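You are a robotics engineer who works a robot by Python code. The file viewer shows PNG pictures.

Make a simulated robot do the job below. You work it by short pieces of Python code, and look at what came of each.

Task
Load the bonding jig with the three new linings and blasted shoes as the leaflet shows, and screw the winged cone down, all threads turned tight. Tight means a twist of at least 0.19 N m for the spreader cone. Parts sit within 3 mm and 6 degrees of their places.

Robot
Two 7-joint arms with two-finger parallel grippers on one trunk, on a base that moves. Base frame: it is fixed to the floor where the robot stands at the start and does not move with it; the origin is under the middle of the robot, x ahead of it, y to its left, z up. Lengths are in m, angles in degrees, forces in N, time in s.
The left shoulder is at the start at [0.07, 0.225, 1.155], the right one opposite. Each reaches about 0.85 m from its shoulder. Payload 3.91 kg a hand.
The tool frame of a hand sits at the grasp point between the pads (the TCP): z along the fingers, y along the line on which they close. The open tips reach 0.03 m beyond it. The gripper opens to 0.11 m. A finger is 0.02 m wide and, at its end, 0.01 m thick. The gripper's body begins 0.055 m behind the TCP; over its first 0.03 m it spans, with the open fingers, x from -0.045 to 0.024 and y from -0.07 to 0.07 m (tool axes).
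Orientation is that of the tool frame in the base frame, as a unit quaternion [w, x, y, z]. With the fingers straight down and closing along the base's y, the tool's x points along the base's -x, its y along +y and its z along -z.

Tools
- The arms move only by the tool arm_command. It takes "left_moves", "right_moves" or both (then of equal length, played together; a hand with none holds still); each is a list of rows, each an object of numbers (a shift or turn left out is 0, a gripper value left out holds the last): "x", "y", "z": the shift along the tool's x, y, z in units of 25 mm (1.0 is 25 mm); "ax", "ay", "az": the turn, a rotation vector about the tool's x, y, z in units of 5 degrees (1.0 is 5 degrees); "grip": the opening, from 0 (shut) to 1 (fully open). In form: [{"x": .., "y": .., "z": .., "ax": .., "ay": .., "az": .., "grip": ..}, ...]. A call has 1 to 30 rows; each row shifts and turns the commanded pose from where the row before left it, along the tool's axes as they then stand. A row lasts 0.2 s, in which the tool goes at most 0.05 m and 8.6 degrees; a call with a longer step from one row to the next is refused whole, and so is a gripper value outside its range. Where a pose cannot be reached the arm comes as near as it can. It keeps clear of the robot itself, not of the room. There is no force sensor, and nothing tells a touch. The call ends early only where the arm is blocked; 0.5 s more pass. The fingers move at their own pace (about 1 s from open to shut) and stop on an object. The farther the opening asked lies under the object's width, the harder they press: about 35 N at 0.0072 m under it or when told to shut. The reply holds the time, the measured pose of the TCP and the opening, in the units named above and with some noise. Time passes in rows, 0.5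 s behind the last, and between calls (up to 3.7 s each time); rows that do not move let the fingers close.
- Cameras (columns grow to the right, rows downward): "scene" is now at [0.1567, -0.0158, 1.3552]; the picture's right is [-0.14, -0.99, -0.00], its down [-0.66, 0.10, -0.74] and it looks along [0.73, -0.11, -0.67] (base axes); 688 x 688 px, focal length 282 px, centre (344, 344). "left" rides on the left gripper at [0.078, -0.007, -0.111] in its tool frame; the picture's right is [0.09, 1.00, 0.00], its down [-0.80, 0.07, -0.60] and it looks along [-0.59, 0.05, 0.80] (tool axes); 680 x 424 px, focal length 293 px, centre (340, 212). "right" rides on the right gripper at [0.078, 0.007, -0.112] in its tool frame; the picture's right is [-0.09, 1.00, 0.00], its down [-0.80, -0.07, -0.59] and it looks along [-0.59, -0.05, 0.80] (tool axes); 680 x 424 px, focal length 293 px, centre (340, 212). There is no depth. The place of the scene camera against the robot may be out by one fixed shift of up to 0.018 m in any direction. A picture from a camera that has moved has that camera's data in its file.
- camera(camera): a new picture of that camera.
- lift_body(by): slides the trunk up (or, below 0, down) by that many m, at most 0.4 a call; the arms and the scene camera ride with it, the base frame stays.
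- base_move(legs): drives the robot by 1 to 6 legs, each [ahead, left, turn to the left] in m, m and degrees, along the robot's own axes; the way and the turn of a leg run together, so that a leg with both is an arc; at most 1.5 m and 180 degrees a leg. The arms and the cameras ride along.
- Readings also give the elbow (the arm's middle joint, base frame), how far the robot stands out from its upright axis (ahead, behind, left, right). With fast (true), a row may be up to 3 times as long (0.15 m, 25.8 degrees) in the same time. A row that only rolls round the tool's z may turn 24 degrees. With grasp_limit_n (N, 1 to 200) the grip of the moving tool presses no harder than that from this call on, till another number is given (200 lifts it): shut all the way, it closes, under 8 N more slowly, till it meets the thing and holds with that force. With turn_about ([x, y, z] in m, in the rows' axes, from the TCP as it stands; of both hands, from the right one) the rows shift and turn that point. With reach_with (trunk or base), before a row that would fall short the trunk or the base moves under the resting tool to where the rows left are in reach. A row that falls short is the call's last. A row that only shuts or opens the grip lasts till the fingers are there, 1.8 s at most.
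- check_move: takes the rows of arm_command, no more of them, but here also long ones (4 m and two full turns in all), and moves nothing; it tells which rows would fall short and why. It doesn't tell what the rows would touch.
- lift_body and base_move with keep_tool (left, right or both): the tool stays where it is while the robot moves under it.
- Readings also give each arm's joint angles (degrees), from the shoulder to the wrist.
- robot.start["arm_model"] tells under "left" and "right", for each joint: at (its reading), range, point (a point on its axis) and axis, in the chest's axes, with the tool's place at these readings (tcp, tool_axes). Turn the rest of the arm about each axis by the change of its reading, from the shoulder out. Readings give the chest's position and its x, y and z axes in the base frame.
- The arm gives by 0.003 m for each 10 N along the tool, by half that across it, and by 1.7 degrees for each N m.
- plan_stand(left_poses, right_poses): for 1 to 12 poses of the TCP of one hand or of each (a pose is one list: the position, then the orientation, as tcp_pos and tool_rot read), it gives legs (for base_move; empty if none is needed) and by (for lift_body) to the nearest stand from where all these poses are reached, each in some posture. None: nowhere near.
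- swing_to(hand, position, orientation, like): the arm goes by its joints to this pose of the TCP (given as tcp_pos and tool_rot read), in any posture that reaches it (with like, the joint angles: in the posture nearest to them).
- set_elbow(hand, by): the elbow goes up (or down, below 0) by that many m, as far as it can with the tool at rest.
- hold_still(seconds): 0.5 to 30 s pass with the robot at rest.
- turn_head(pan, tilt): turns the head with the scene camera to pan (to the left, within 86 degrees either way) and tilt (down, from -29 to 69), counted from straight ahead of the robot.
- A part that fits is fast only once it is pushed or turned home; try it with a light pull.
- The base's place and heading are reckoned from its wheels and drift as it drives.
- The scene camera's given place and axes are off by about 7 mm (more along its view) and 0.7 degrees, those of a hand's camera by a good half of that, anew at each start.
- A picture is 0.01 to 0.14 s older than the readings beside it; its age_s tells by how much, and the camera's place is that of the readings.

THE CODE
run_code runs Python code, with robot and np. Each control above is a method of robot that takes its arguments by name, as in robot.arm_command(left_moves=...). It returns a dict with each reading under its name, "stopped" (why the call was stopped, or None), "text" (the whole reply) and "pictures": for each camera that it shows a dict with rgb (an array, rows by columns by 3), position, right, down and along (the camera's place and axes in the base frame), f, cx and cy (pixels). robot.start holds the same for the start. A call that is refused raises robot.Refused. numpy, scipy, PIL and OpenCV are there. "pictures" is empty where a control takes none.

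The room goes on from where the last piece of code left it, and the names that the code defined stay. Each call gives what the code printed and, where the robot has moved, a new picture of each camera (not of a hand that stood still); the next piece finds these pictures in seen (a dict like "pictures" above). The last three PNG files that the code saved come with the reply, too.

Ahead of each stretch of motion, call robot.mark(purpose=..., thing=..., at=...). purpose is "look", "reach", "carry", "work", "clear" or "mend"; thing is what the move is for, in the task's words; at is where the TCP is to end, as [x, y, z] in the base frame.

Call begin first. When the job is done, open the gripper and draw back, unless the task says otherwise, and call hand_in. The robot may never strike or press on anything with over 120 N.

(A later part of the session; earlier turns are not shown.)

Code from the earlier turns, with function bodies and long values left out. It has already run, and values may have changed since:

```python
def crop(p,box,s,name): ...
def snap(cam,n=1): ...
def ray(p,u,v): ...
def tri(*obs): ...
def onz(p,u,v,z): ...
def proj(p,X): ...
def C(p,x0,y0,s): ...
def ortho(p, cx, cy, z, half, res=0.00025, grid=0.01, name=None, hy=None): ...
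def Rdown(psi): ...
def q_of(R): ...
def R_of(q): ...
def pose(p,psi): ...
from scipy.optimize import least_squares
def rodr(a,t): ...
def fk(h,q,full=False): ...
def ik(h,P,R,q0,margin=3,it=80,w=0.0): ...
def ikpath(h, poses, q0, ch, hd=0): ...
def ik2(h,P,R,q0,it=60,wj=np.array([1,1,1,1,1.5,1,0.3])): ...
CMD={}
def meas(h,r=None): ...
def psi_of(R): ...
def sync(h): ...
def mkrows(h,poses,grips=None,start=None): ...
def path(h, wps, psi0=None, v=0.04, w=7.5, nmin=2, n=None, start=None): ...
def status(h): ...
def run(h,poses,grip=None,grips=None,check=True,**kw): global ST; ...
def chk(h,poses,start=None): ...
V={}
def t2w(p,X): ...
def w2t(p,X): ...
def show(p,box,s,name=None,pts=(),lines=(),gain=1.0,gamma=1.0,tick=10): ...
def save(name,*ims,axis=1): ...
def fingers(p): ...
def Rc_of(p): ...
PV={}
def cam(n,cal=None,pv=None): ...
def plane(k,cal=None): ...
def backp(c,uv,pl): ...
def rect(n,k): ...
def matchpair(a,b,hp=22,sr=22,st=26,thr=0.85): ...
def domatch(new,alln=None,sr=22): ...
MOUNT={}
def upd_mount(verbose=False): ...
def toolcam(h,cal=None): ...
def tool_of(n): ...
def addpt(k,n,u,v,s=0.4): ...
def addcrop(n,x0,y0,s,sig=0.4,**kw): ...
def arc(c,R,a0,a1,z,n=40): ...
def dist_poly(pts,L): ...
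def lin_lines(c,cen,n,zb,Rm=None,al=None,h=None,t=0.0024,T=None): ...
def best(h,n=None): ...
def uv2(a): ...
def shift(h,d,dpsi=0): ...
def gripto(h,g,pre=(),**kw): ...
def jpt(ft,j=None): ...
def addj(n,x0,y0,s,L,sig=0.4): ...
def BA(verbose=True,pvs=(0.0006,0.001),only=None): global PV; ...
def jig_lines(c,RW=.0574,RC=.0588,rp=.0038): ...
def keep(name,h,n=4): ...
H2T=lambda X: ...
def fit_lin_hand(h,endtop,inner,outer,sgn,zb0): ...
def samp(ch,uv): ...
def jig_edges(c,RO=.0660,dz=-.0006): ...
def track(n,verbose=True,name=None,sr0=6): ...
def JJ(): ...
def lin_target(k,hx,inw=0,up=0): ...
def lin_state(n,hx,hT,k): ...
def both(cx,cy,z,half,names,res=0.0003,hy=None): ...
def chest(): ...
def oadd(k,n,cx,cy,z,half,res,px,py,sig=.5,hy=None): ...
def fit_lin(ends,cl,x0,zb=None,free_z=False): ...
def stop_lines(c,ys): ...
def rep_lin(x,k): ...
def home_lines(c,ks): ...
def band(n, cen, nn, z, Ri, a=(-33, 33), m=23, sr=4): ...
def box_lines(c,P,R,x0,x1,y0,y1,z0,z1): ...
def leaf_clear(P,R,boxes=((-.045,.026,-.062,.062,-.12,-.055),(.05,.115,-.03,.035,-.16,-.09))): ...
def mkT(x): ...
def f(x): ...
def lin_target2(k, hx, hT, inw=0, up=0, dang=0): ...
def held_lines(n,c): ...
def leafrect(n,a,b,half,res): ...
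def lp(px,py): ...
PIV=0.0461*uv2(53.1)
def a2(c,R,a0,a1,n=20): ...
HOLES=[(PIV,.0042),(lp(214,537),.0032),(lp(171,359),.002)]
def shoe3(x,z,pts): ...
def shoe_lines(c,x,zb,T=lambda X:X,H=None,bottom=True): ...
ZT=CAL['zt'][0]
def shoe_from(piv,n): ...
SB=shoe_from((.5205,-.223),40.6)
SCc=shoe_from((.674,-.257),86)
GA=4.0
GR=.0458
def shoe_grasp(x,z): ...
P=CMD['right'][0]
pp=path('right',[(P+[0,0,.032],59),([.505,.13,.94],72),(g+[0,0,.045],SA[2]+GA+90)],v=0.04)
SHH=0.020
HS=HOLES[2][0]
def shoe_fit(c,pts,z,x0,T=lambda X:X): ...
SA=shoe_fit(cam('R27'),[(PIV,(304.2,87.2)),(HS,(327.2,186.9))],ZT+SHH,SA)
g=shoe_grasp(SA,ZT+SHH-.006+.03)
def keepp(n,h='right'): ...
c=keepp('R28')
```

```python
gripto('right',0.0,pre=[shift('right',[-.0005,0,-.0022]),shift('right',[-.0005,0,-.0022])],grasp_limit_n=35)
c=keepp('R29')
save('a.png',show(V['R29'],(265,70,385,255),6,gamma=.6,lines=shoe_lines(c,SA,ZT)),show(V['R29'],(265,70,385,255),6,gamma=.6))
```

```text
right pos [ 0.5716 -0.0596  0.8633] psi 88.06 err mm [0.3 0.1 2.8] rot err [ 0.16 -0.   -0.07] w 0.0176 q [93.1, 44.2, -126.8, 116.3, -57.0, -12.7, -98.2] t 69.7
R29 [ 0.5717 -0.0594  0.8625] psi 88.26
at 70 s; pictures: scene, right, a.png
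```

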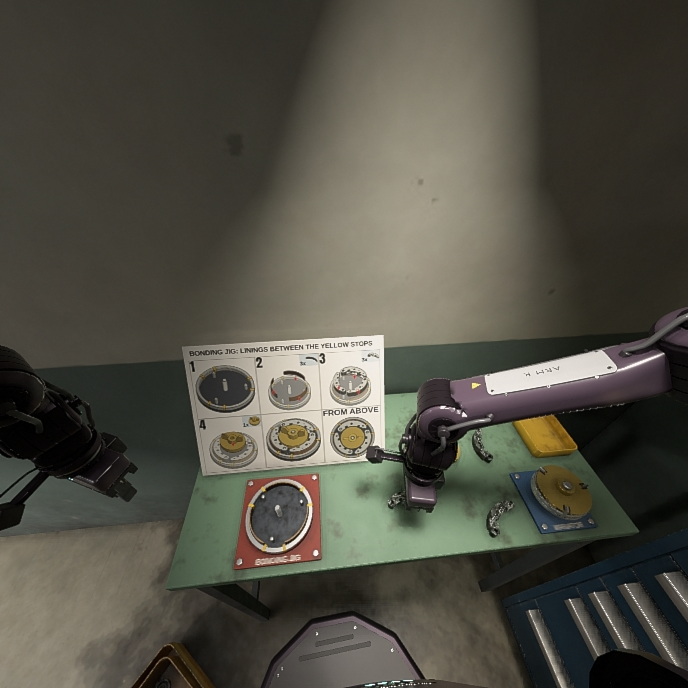

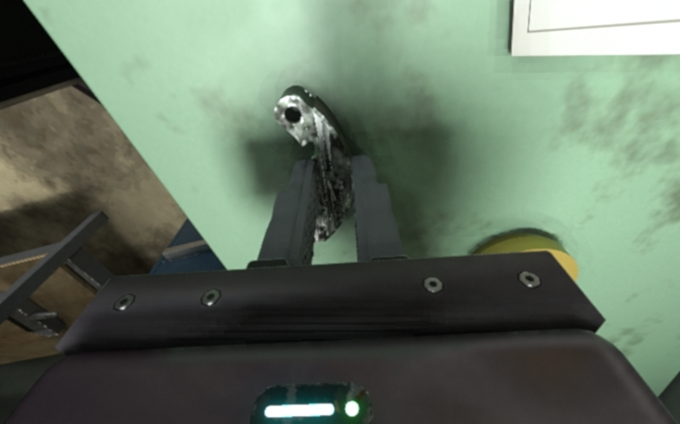

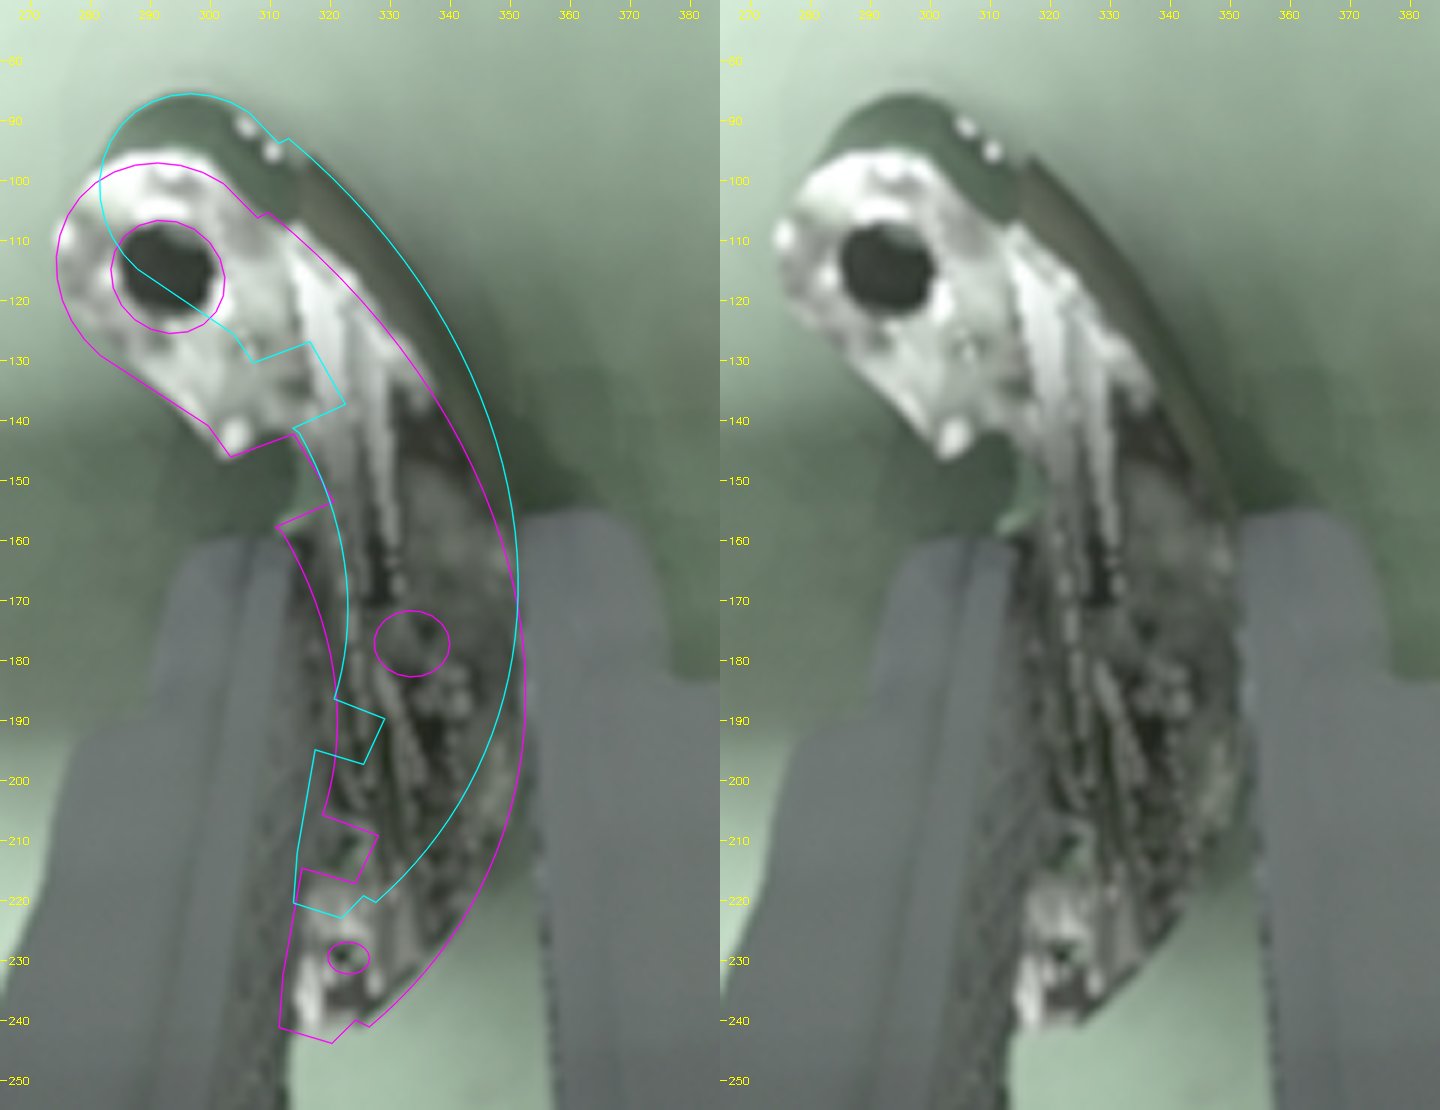

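```python
tc=toolcam('right');ZB=ZT-tool_of('R29')[0][2];print(ZB)
hs=shoe_fit(tc,[(PIV,(292.8,114.9)),(HS,(322.8,228.9))],ZB+SHH,[0,.0458,-94],T=H2T)
def shoe_target(k,hs,zb,delta=0,inw=0,up=0):
    J=JJ();th=np.degrees(J['phi'])+120*k;pin=jpt(('pin',k,1))[:2]-inw*uv2(th+40)
    psi=th-delta-hs[2];ph=shoe3(hs,0,PIV)[0,:2]
    return np.r_[pin-rodr([0,0,1],np.radians(psi))[:2,:2]@ph,J['zf']-zb+up],psi
g,ps=shoe_target(0,hs,ZB,2,.0005,.028);print(g,ps)
robot.mark(purpose='carry',thing='first blasted shoe',at=[float(g[0]),float(g[1]),0.887])
CMD['right']=tool_of('R29');P=CMD['right'][0]
pp=path('right',[(P+[0,0.004,.04],88.5),([.566,.08,.93],93),(g+[0,-.015,.012],ps),(g,ps)],v=0.036)
print(min(min(leaf_clear(*p)) for p in pp))
run('right',pp)
keep('R30','right');track('R30');keep('L18','left');track('L18')
c=cam('R30')
save('a.png',show(V['R30'],(250,60,385,255),6,gamma=.7,lines=shoe_lines(tc,hs,ZB,T=H2T)+jig_lines(c)[9:12]),show(V['R30'],(250,60,385,255),6,gamma=.7))
P,R=tool_of('R30')
save('b.png',show(V['L18'],(10,170,160,265),8,gamma=.7,lines=shoe_lines(cam('L18'),hs,ZB,T=lambda X:H2T(X)@R.T+P)),show(V['L18'],(10,170,160,265),8,gamma=.7),axis=0)
```

```text
-0.04375740688014451
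shoe [  0.0004   0.0457 -94.2829] [ 0.   0.1 -0.  -0.2]
[0.5623 0.2105 0.9098] 96.67828965232664
63.4
right pos [0.5647 0.213  0.909 ] psi 96.81 err mm [ 2.4  2.5 -0.8] rot err [-0.08 -0.09  0.13] w 0.0176 q [91.1, -4.4, -112.3, 82.9, -67.9, 3.5, -86.5] t 72.8
R30 edges 52 17 rms 0.35 ring bias 0.10 pv [ 1.   0.7 -0.1  0.2  0.1 -1.3] tool [0.5635 0.2143 0.9095] psi 96.70
L18 edges 44 8 rms 0.19 ring bias 0.11 pv [-0.4 -0.5 -0.4  0.4  0.1 -0.4] tool [0.4989 0.4609 0.9765] psi 166.74
at 73 s; pictures: scene, right, a.png, b.png
```

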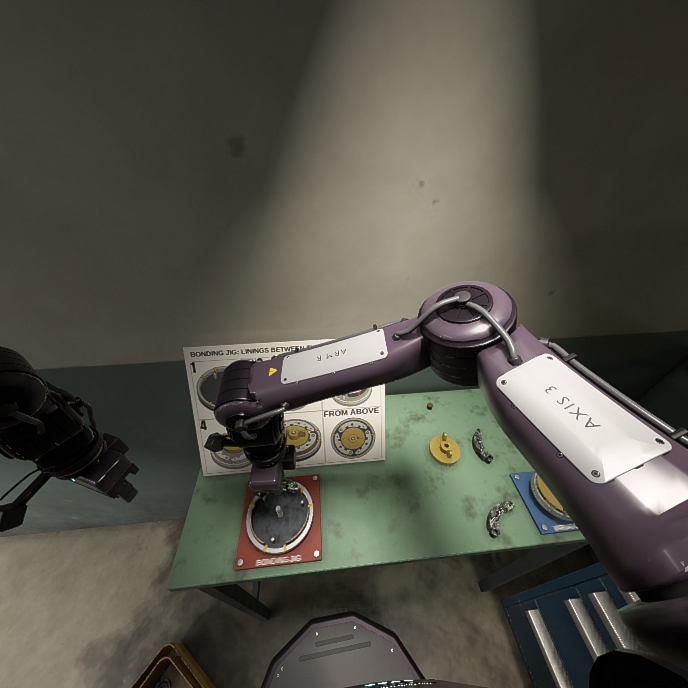

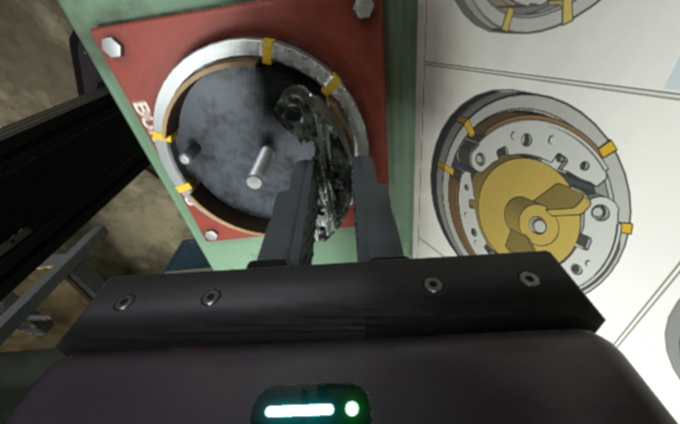

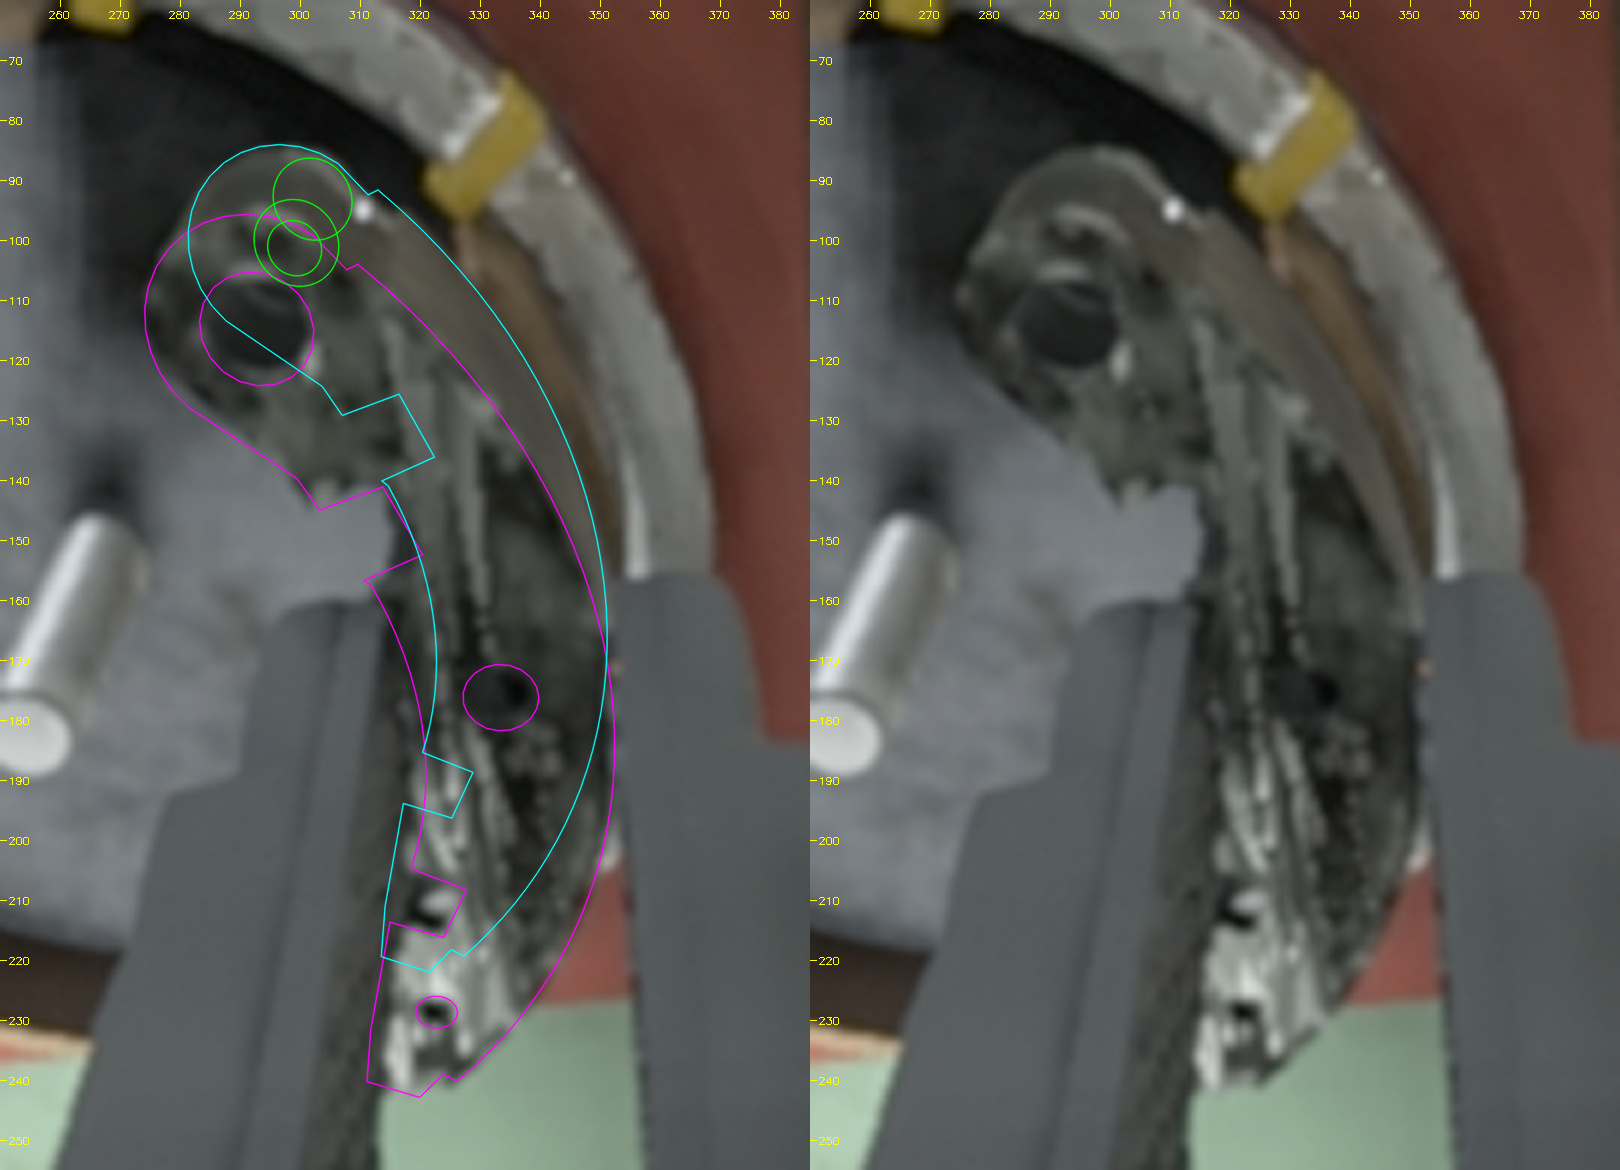

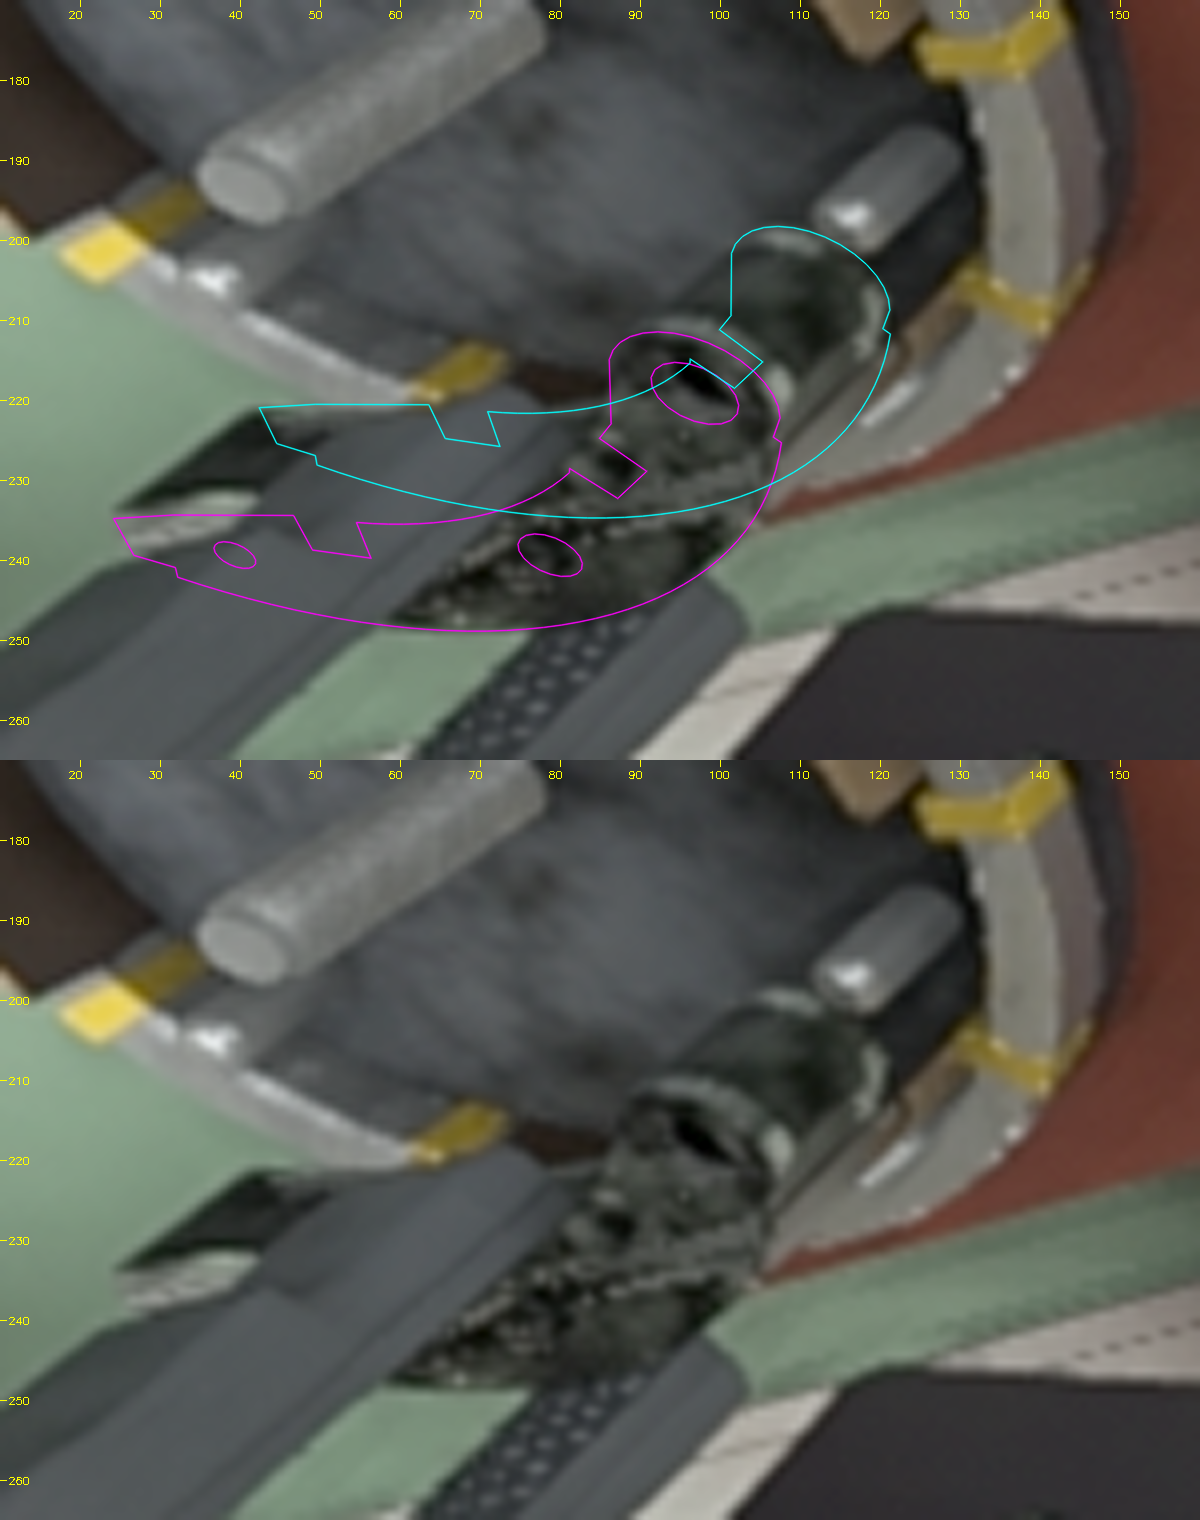

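```python
def shoe_state(n,hs,zb,k):
    P,R=tool_of(n);J=JJ();th=np.degrees(J['phi'])+120*k;W=lambda p,z=0:H2T(shoe3(hs,zb+z,p))@R.T+P
    d=W(PIV)[0][:2]-jpt(('pin',k,1))[:2];o=W(a2((0,0),.0546,-38,38,3))
    print('hole-pin mm: radial %.2f tang %.2f'%(1000*d@uv2(th+53),1000*d@uv2(th+143)),'outer r',(1000*np.linalg.norm(o[:,:2]-[J['x'],J['y']],axis=1)).round(1),'bottom over floor',((np.r_[o[:,2],W(PIV)[0][2]]-J['zf'])*1000).round(1),'yaw %.1f'%((psi_of(R)+hs[2]-th+180)%360-180))
shoe_state('R30',hs,ZB,0)
CMD['right']=tool_of('R30')
g,ps=shoe_target(0,hs,ZB,2,.0005,.0205)
run('right',path('right',[(g,ps)],n=3))
keep('R31','right');track('R31');shoe_state('R31',hs,ZB,0)
```

```text
hole-pin mm: radial 3.26 tang 1.03 outer r [51.9 54.5 57.1] bottom over floor [27.7 27.7 27.6 27.6] yaw -2.0
right pos [0.5618 0.2078 0.9026] psi 96.81 err mm [-0.5 -2.7  0.3] rot err [-0.16 -0.01  0.13] w 0.0176 q [90.5, -3.6, -112.9, 83.8, -67.3, 2.7, -86.5] t 73.7
R31 edges 51 15 rms 0.36 ring bias 0.19 pv [ 0.8  0.9 -0.3  0.2 -0.  -0.8] tool [0.5624 0.209  0.903 ] psi 96.71
hole-pin mm: radial -1.86 tang -0.91 outer r [54.  53.  52.7] bottom over floor [21.3 21.2 21.1 21.1] yaw -2.0
at 74 s; pictures: scene, right
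```

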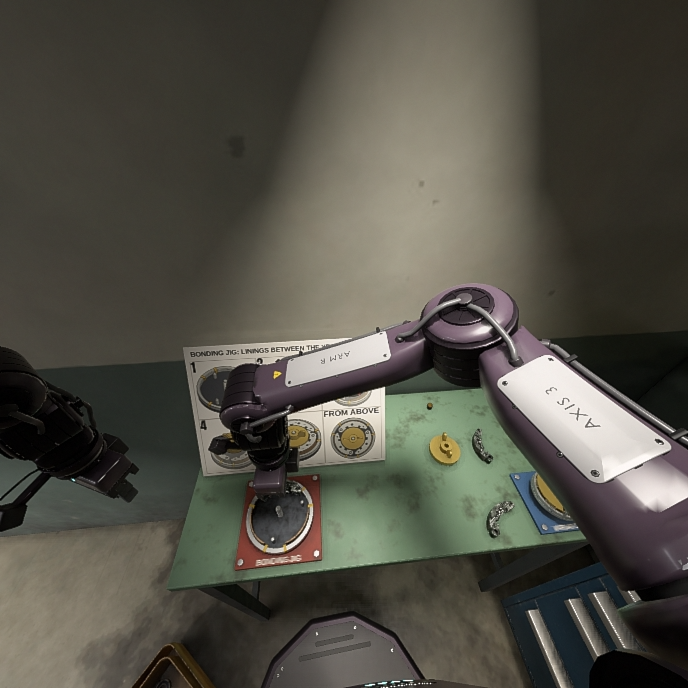

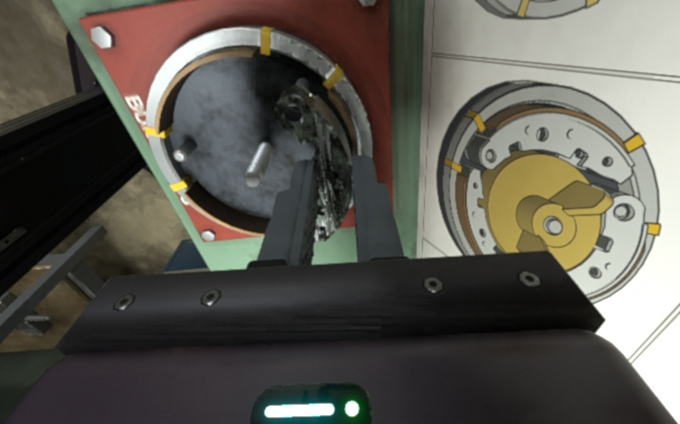

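```python
CMD['right']=tool_of('R31')
g,ps=shoe_target(0,hs,ZB,2,.0003,.0172);print(g-CMD['right'][0])
run('right',[(g+[0,0,.002],Rdown(ps)),(g,Rdown(ps))])
keep('R32','right');track('R32');shoe_state('R32',hs,ZB,0);keep('L19','left');track('L19')
P,R=tool_of('R32')
save('b.png',show(V['L19'],(80,180,145,240),12,gamma=.6,lines=shoe_lines(cam('L19'),hs,ZB,T=lambda X:H2T(X)@R.T+P)),show(V['L19'],(80,180,145,240),12,gamma=.6))
```

```text
[ 0.0001  0.0017 -0.004 ]
right pos [0.5617 0.2092 0.8994] psi 96.65 err mm [-0.7 -1.5  0.4] rot err [ 0.32  0.02 -0.03] w 0.0176 q [90.0, -3.6, -113.1, 83.5, -66.6, 2.3, -86.7] t 74.5
R32 edges 54 16 rms 0.47 ring bias 0.08 pv [ 0.6  0.4  1.1  0.2 -0.2 -1.2] tool [0.5619 0.2097 0.8987] psi 96.61
hole-pin mm: radial -1.15 tang 0.12 outer r [52.9 52.5 53. ] bottom over floor [16.7 16.9 17.1 17.1] yaw -2.1
L19 edges 44 9 rms 0.24 ring bias 0.09 pv [-0.5 -0.6 -0.5  0.3  0.1 -0.3] tool [0.4988 0.4608 0.9765] psi 166.73
at 74 s; pictures: scene, right, b.png
```

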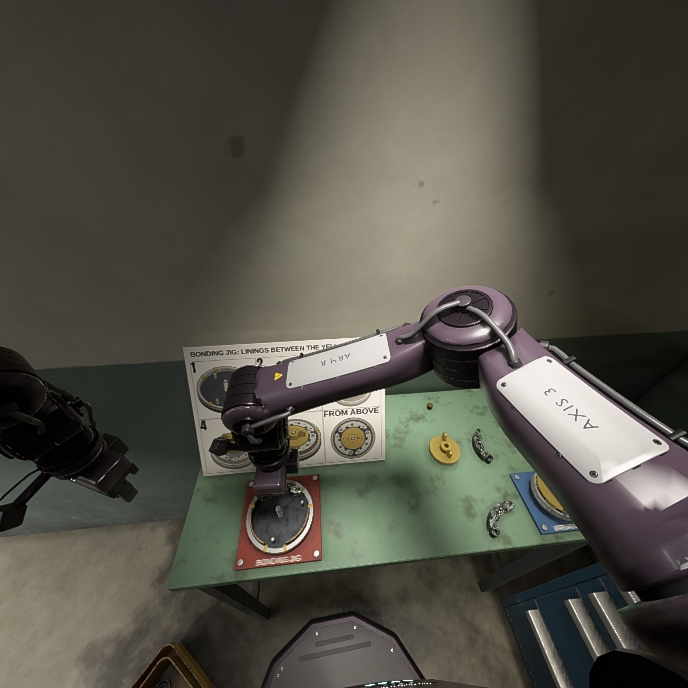

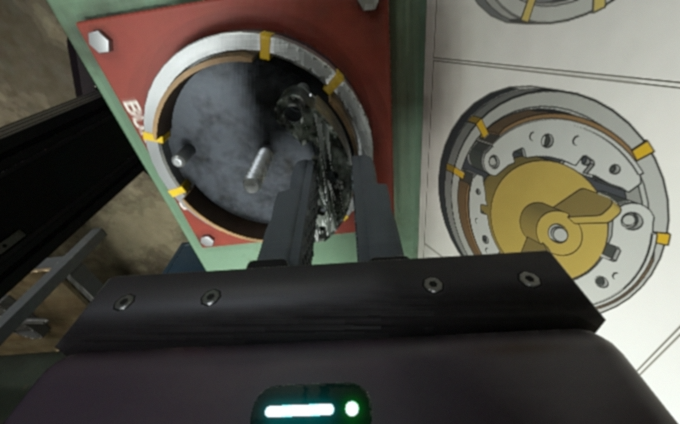

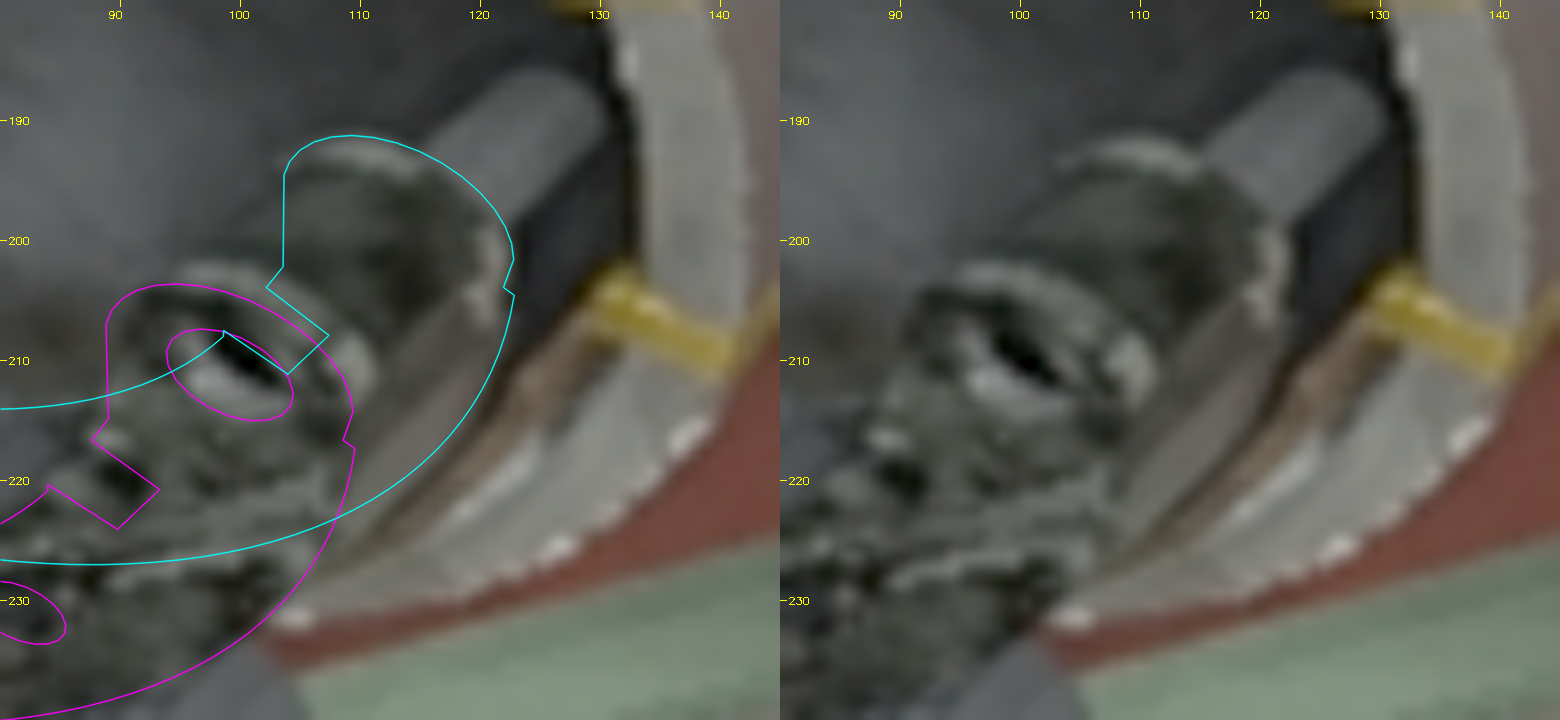

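```python
CMD['right']=tool_of('R32')
g,ps=shoe_target(0,hs,ZB,1.7,0.0,.011);print(g-CMD['right'][0])
run('right',[(g+[0,0,.0055],Rdown(ps)),(g+[0,0,.004],Rdown(ps)),(g+[0,0,.002],Rdown(ps)),(g,Rdown(ps))])
keep('R33','right');track('R33');shoe_state('R33',hs,ZB,0);keep('L20','left');track('L20')
P,R=tool_of('R33')
save('b.png',show(V['L20'],(80,175,145,235),12,gamma=.6,lines=shoe_lines(cam('L20'),hs,ZB,T=lambda X:H2T(X)@R.T+P)),show(V['L20'],(80,175,145,235),12,gamma=.6))
save('a.png',show(V['R33'],(260,70,375,255),6,gamma=.6,lines=shoe_lines(tc,hs,ZB,T=H2T)),show(V['R33'],(260,70,375,255),6,gamma=.6))
```

```text
[ 0.001   0.0013 -0.0059]
right pos [0.562  0.2115 0.893 ] psi 96.73 err mm [-0.8  0.5  0.2] rot err [-0.25  0.07 -0.25] w 0.0176 q [89.3, -4.6, -113.8, 81.9, -66.5, 2.5, -87.2] t 75.6
R33 edges 52 14 rms 0.37 ring bias 0.01 pv [ 0.3  0.8  0.8  0.1 -0.1 -1. ] tool [0.5627 0.2112 0.8925] psi 96.68
hole-pin mm: radial 0.11 tang 0.07 outer r [52.9 53.3 54.3] bottom over floor [10.9 10.7 10.5 10.5] yaw -2.0
L20 edges 41 7 rms 0.23 ring bias 0.07 pv [-0.4 -0.6 -0.5  0.4  0.1 -0.4] tool [0.4989 0.4608 0.9764] psi 166.72
at 76 s; pictures: scene, right, b.png, a.png
```

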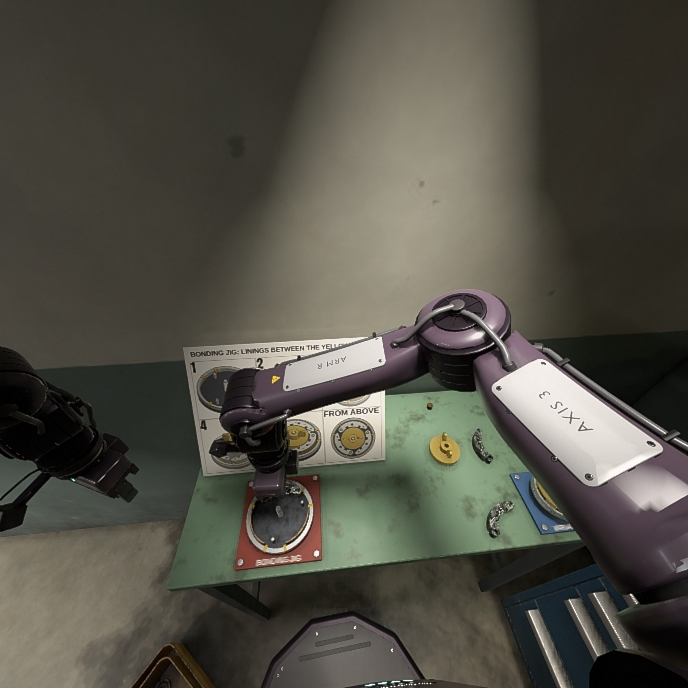

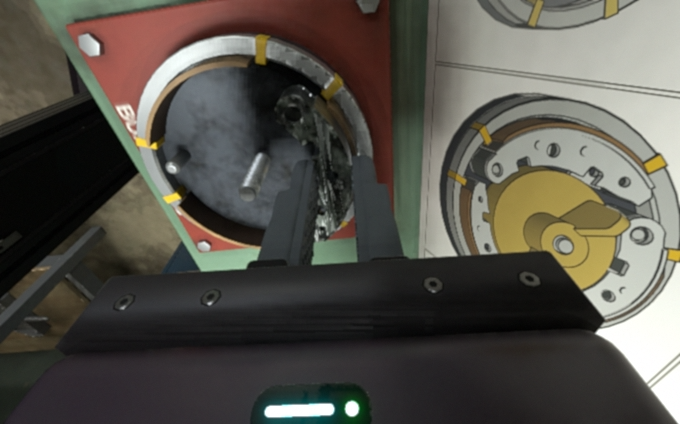

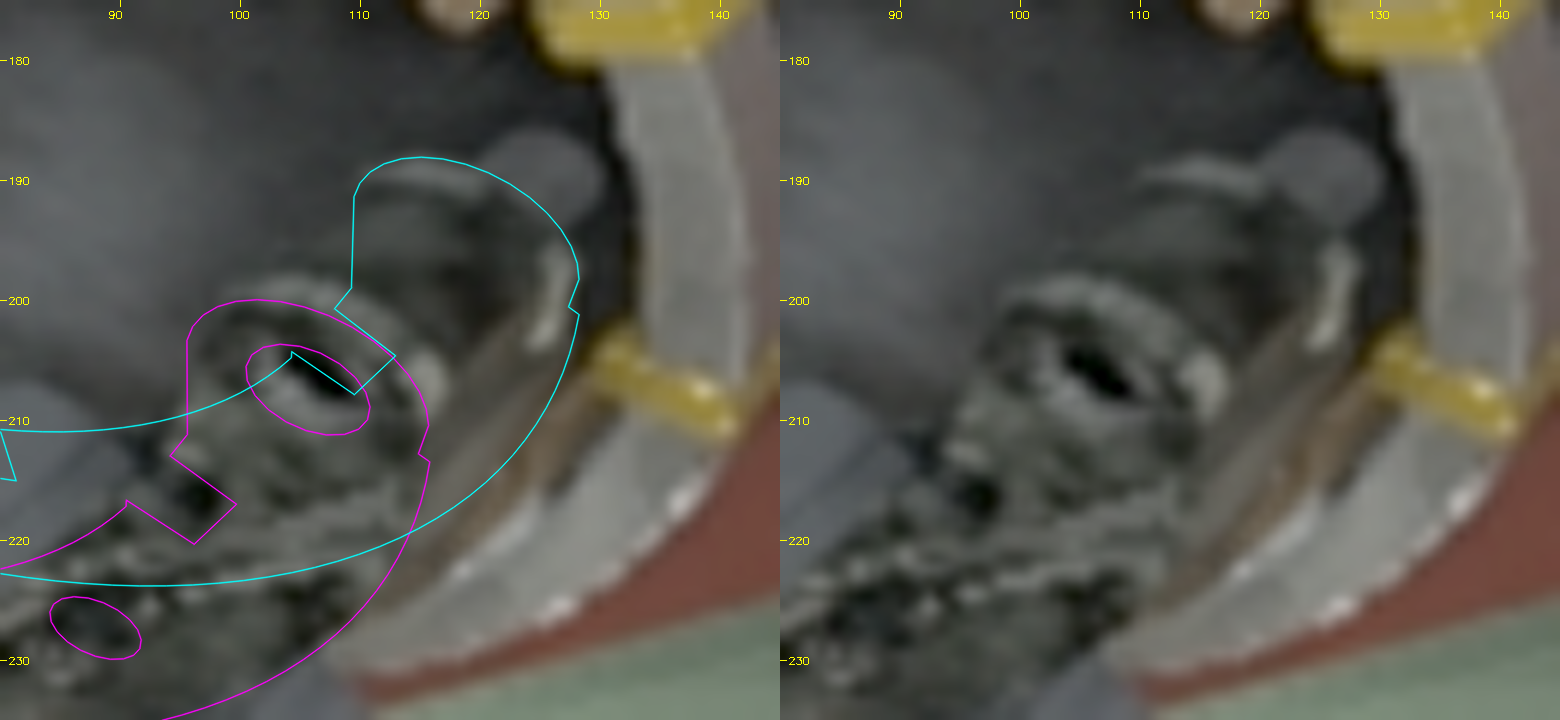

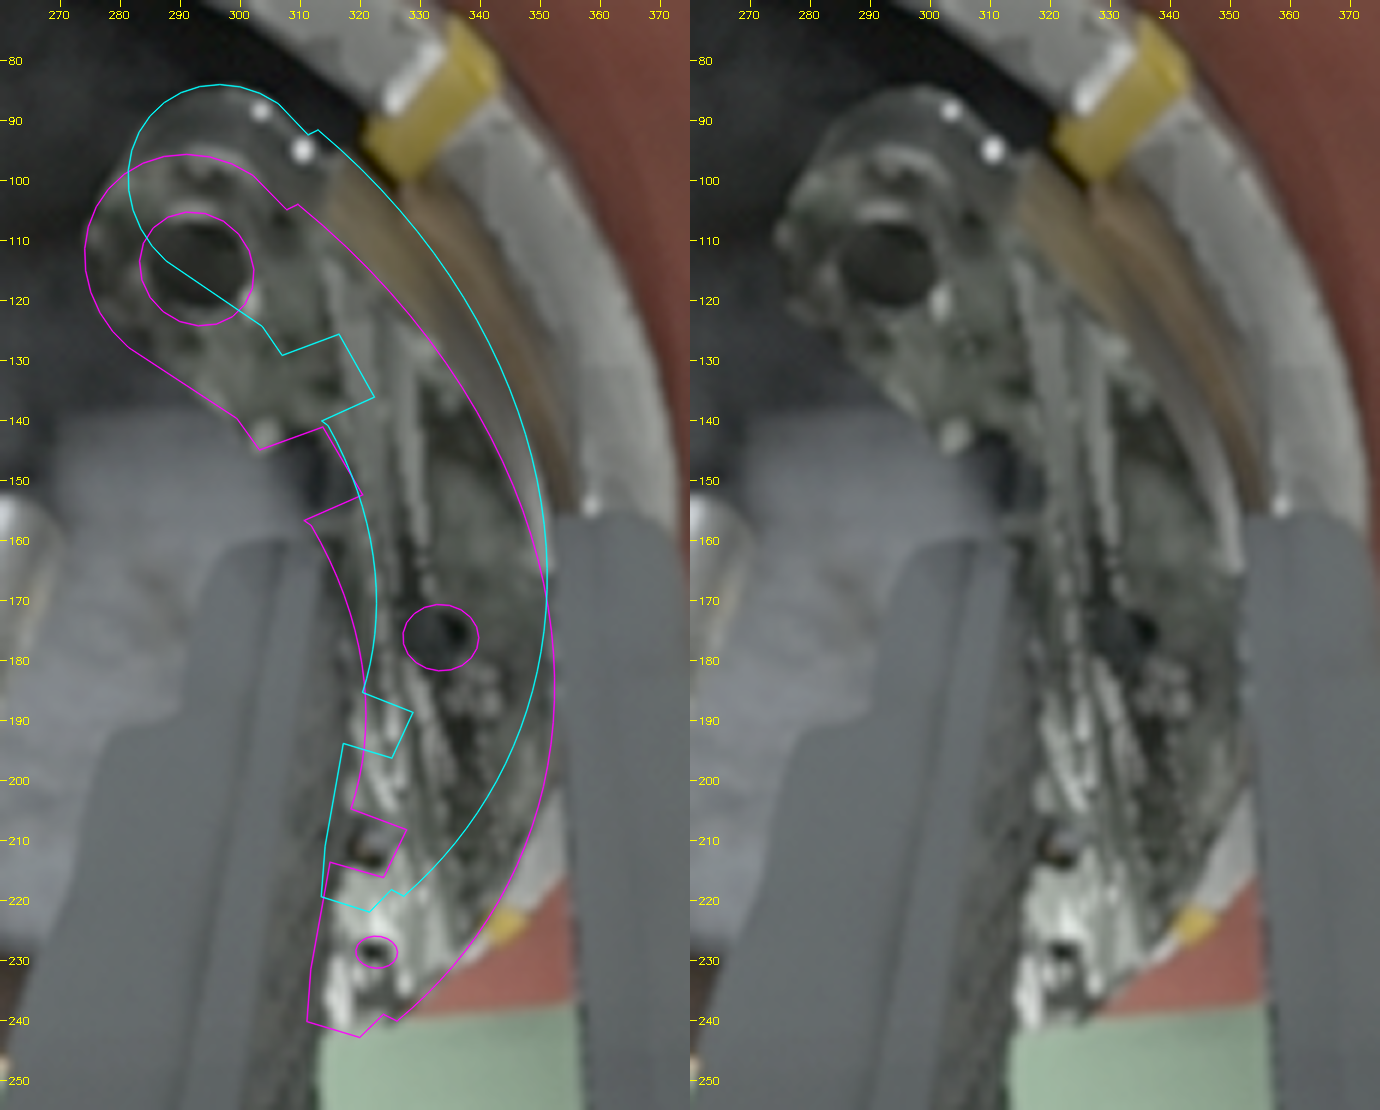

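```python
CMD['right']=tool_of('R33')
g,ps=shoe_target(0,hs,ZB,0.5,0.0,.0048);print(g-CMD['right'][0])
run('right',path('right',[(g,ps)],n=3))
keep('R34','right');track('R34');shoe_state('R34',hs,ZB,0)
save('a.png',show(V['R34'],(260,70,375,255),6,gamma=.6,lines=shoe_lines(tc,hs,ZB,T=H2T)),show(V['R34'],(260,70,375,255),6,gamma=.6))
```

```text
[ 0.0009  0.0002 -0.0059]
right pos [0.5633 0.2104 0.8864] psi 98.60 err mm [-0.2 -1.  -0.2] rot err [0.15 0.17 0.42] w 0.0176 q [88.9, -4.6, -114.6, 81.5, -65.4, 2.3, -89.3] t 77.0
R34 edges 57 14 rms 0.41 ring bias -0.13 pv [ 0.6  1.7  1.1 -0.  -0.5 -1.2] tool [0.5638 0.2113 0.8862] psi 98.47
hole-pin mm: radial -0.04 tang -0.09 outer r [54.5 54.5 54.6] bottom over floor [4.3 4.4 4.5 4.5] yaw -0.2
at 77 s; pictures: scene, right, a.png
```

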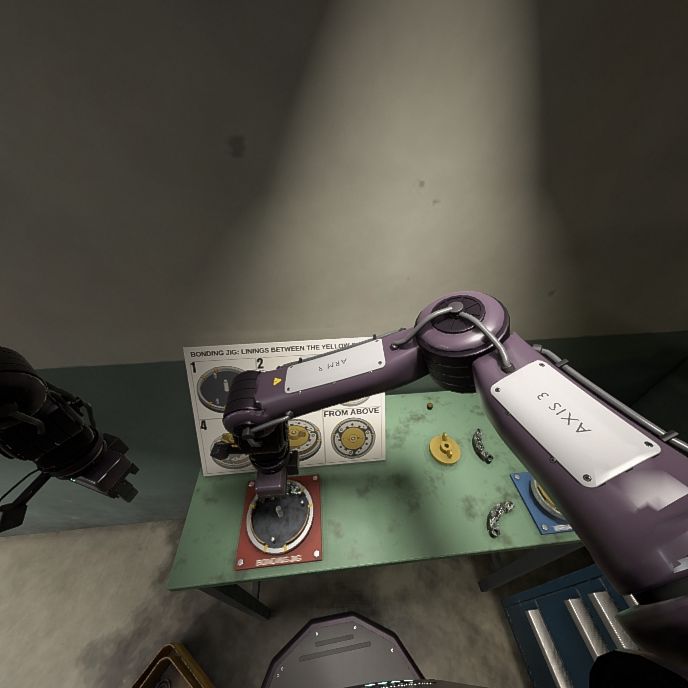

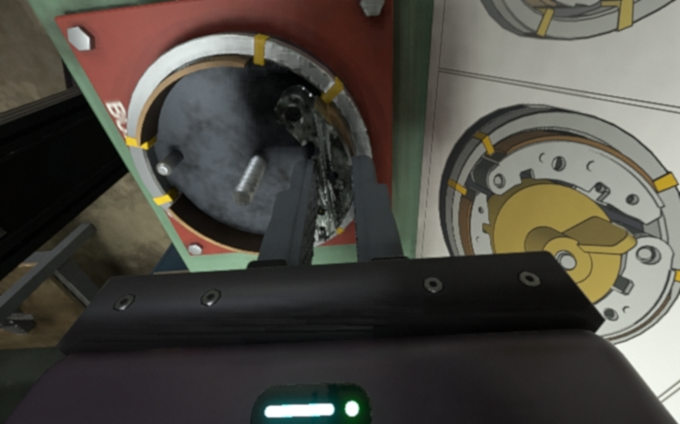

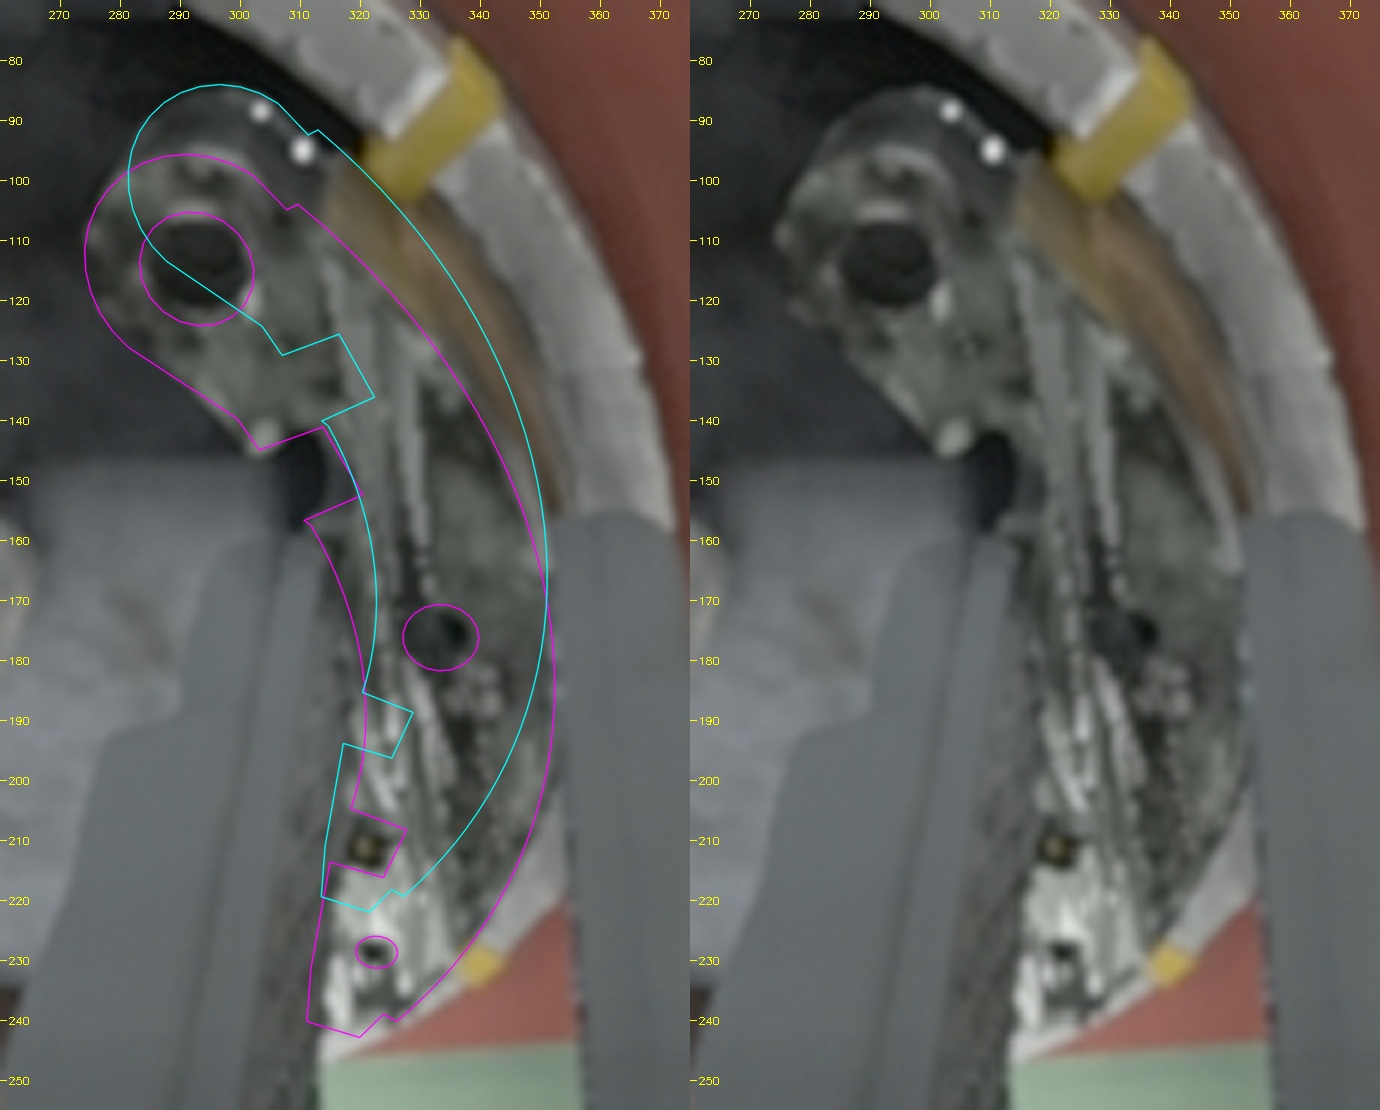

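```python
robot.mark(purpose='clear',thing='first blasted shoe',at=[0.5638,0.2113,0.92])
gripto('right',0.24,grasp_limit_n=3)
keep('R35','right');track('R35');keep('L21','left');track('L21');J=JJ()
def shoe_home(k): J=JJ();return np.array([J['x'],J['y'],np.degrees(J['phi'])+120*k])
save('a.png',show(V['R35'],(260,70,375,255),6,gamma=.6,lines=shoe_lines(cam('R35'),shoe_home(0),J['zf'],bottom=False)),show(V['R35'],(260,70,375,255),6,gamma=.6))
save('b.png',show(V['L21'],(30,172,150,245),9,gamma=.6,lines=shoe_lines(cam('L21'),shoe_home(0),J['zf'])),show(V['L21'],(30,172,150,245),9,gamma=.6),axis=0)
```

```text
right pos [0.5636 0.2102 0.8875] psi 98.60 err mm [ 0.1 -1.2  0.9] rot err [0.06 0.25 0.42] w 0.0265 q [88.9, -4.6, -114.6, 81.5, -65.5, 2.4, -89.3] t 78.2
R35 edges 63 17 rms 0.36 ring bias -0.03 pv [ 1.4  1.6  0.5  0.  -0.8 -1.1] tool [0.5639 0.2104 0.8864] psi 98.41
L21 edges 47 12 rms 0.27 ring bias 0.04 pv [-0.5 -0.5 -0.4  0.4  0.1 -0.5] tool [0.4988 0.4609 0.9766] psi 166.71
at 78 s; pictures: scene, right, a.png, b.png
```

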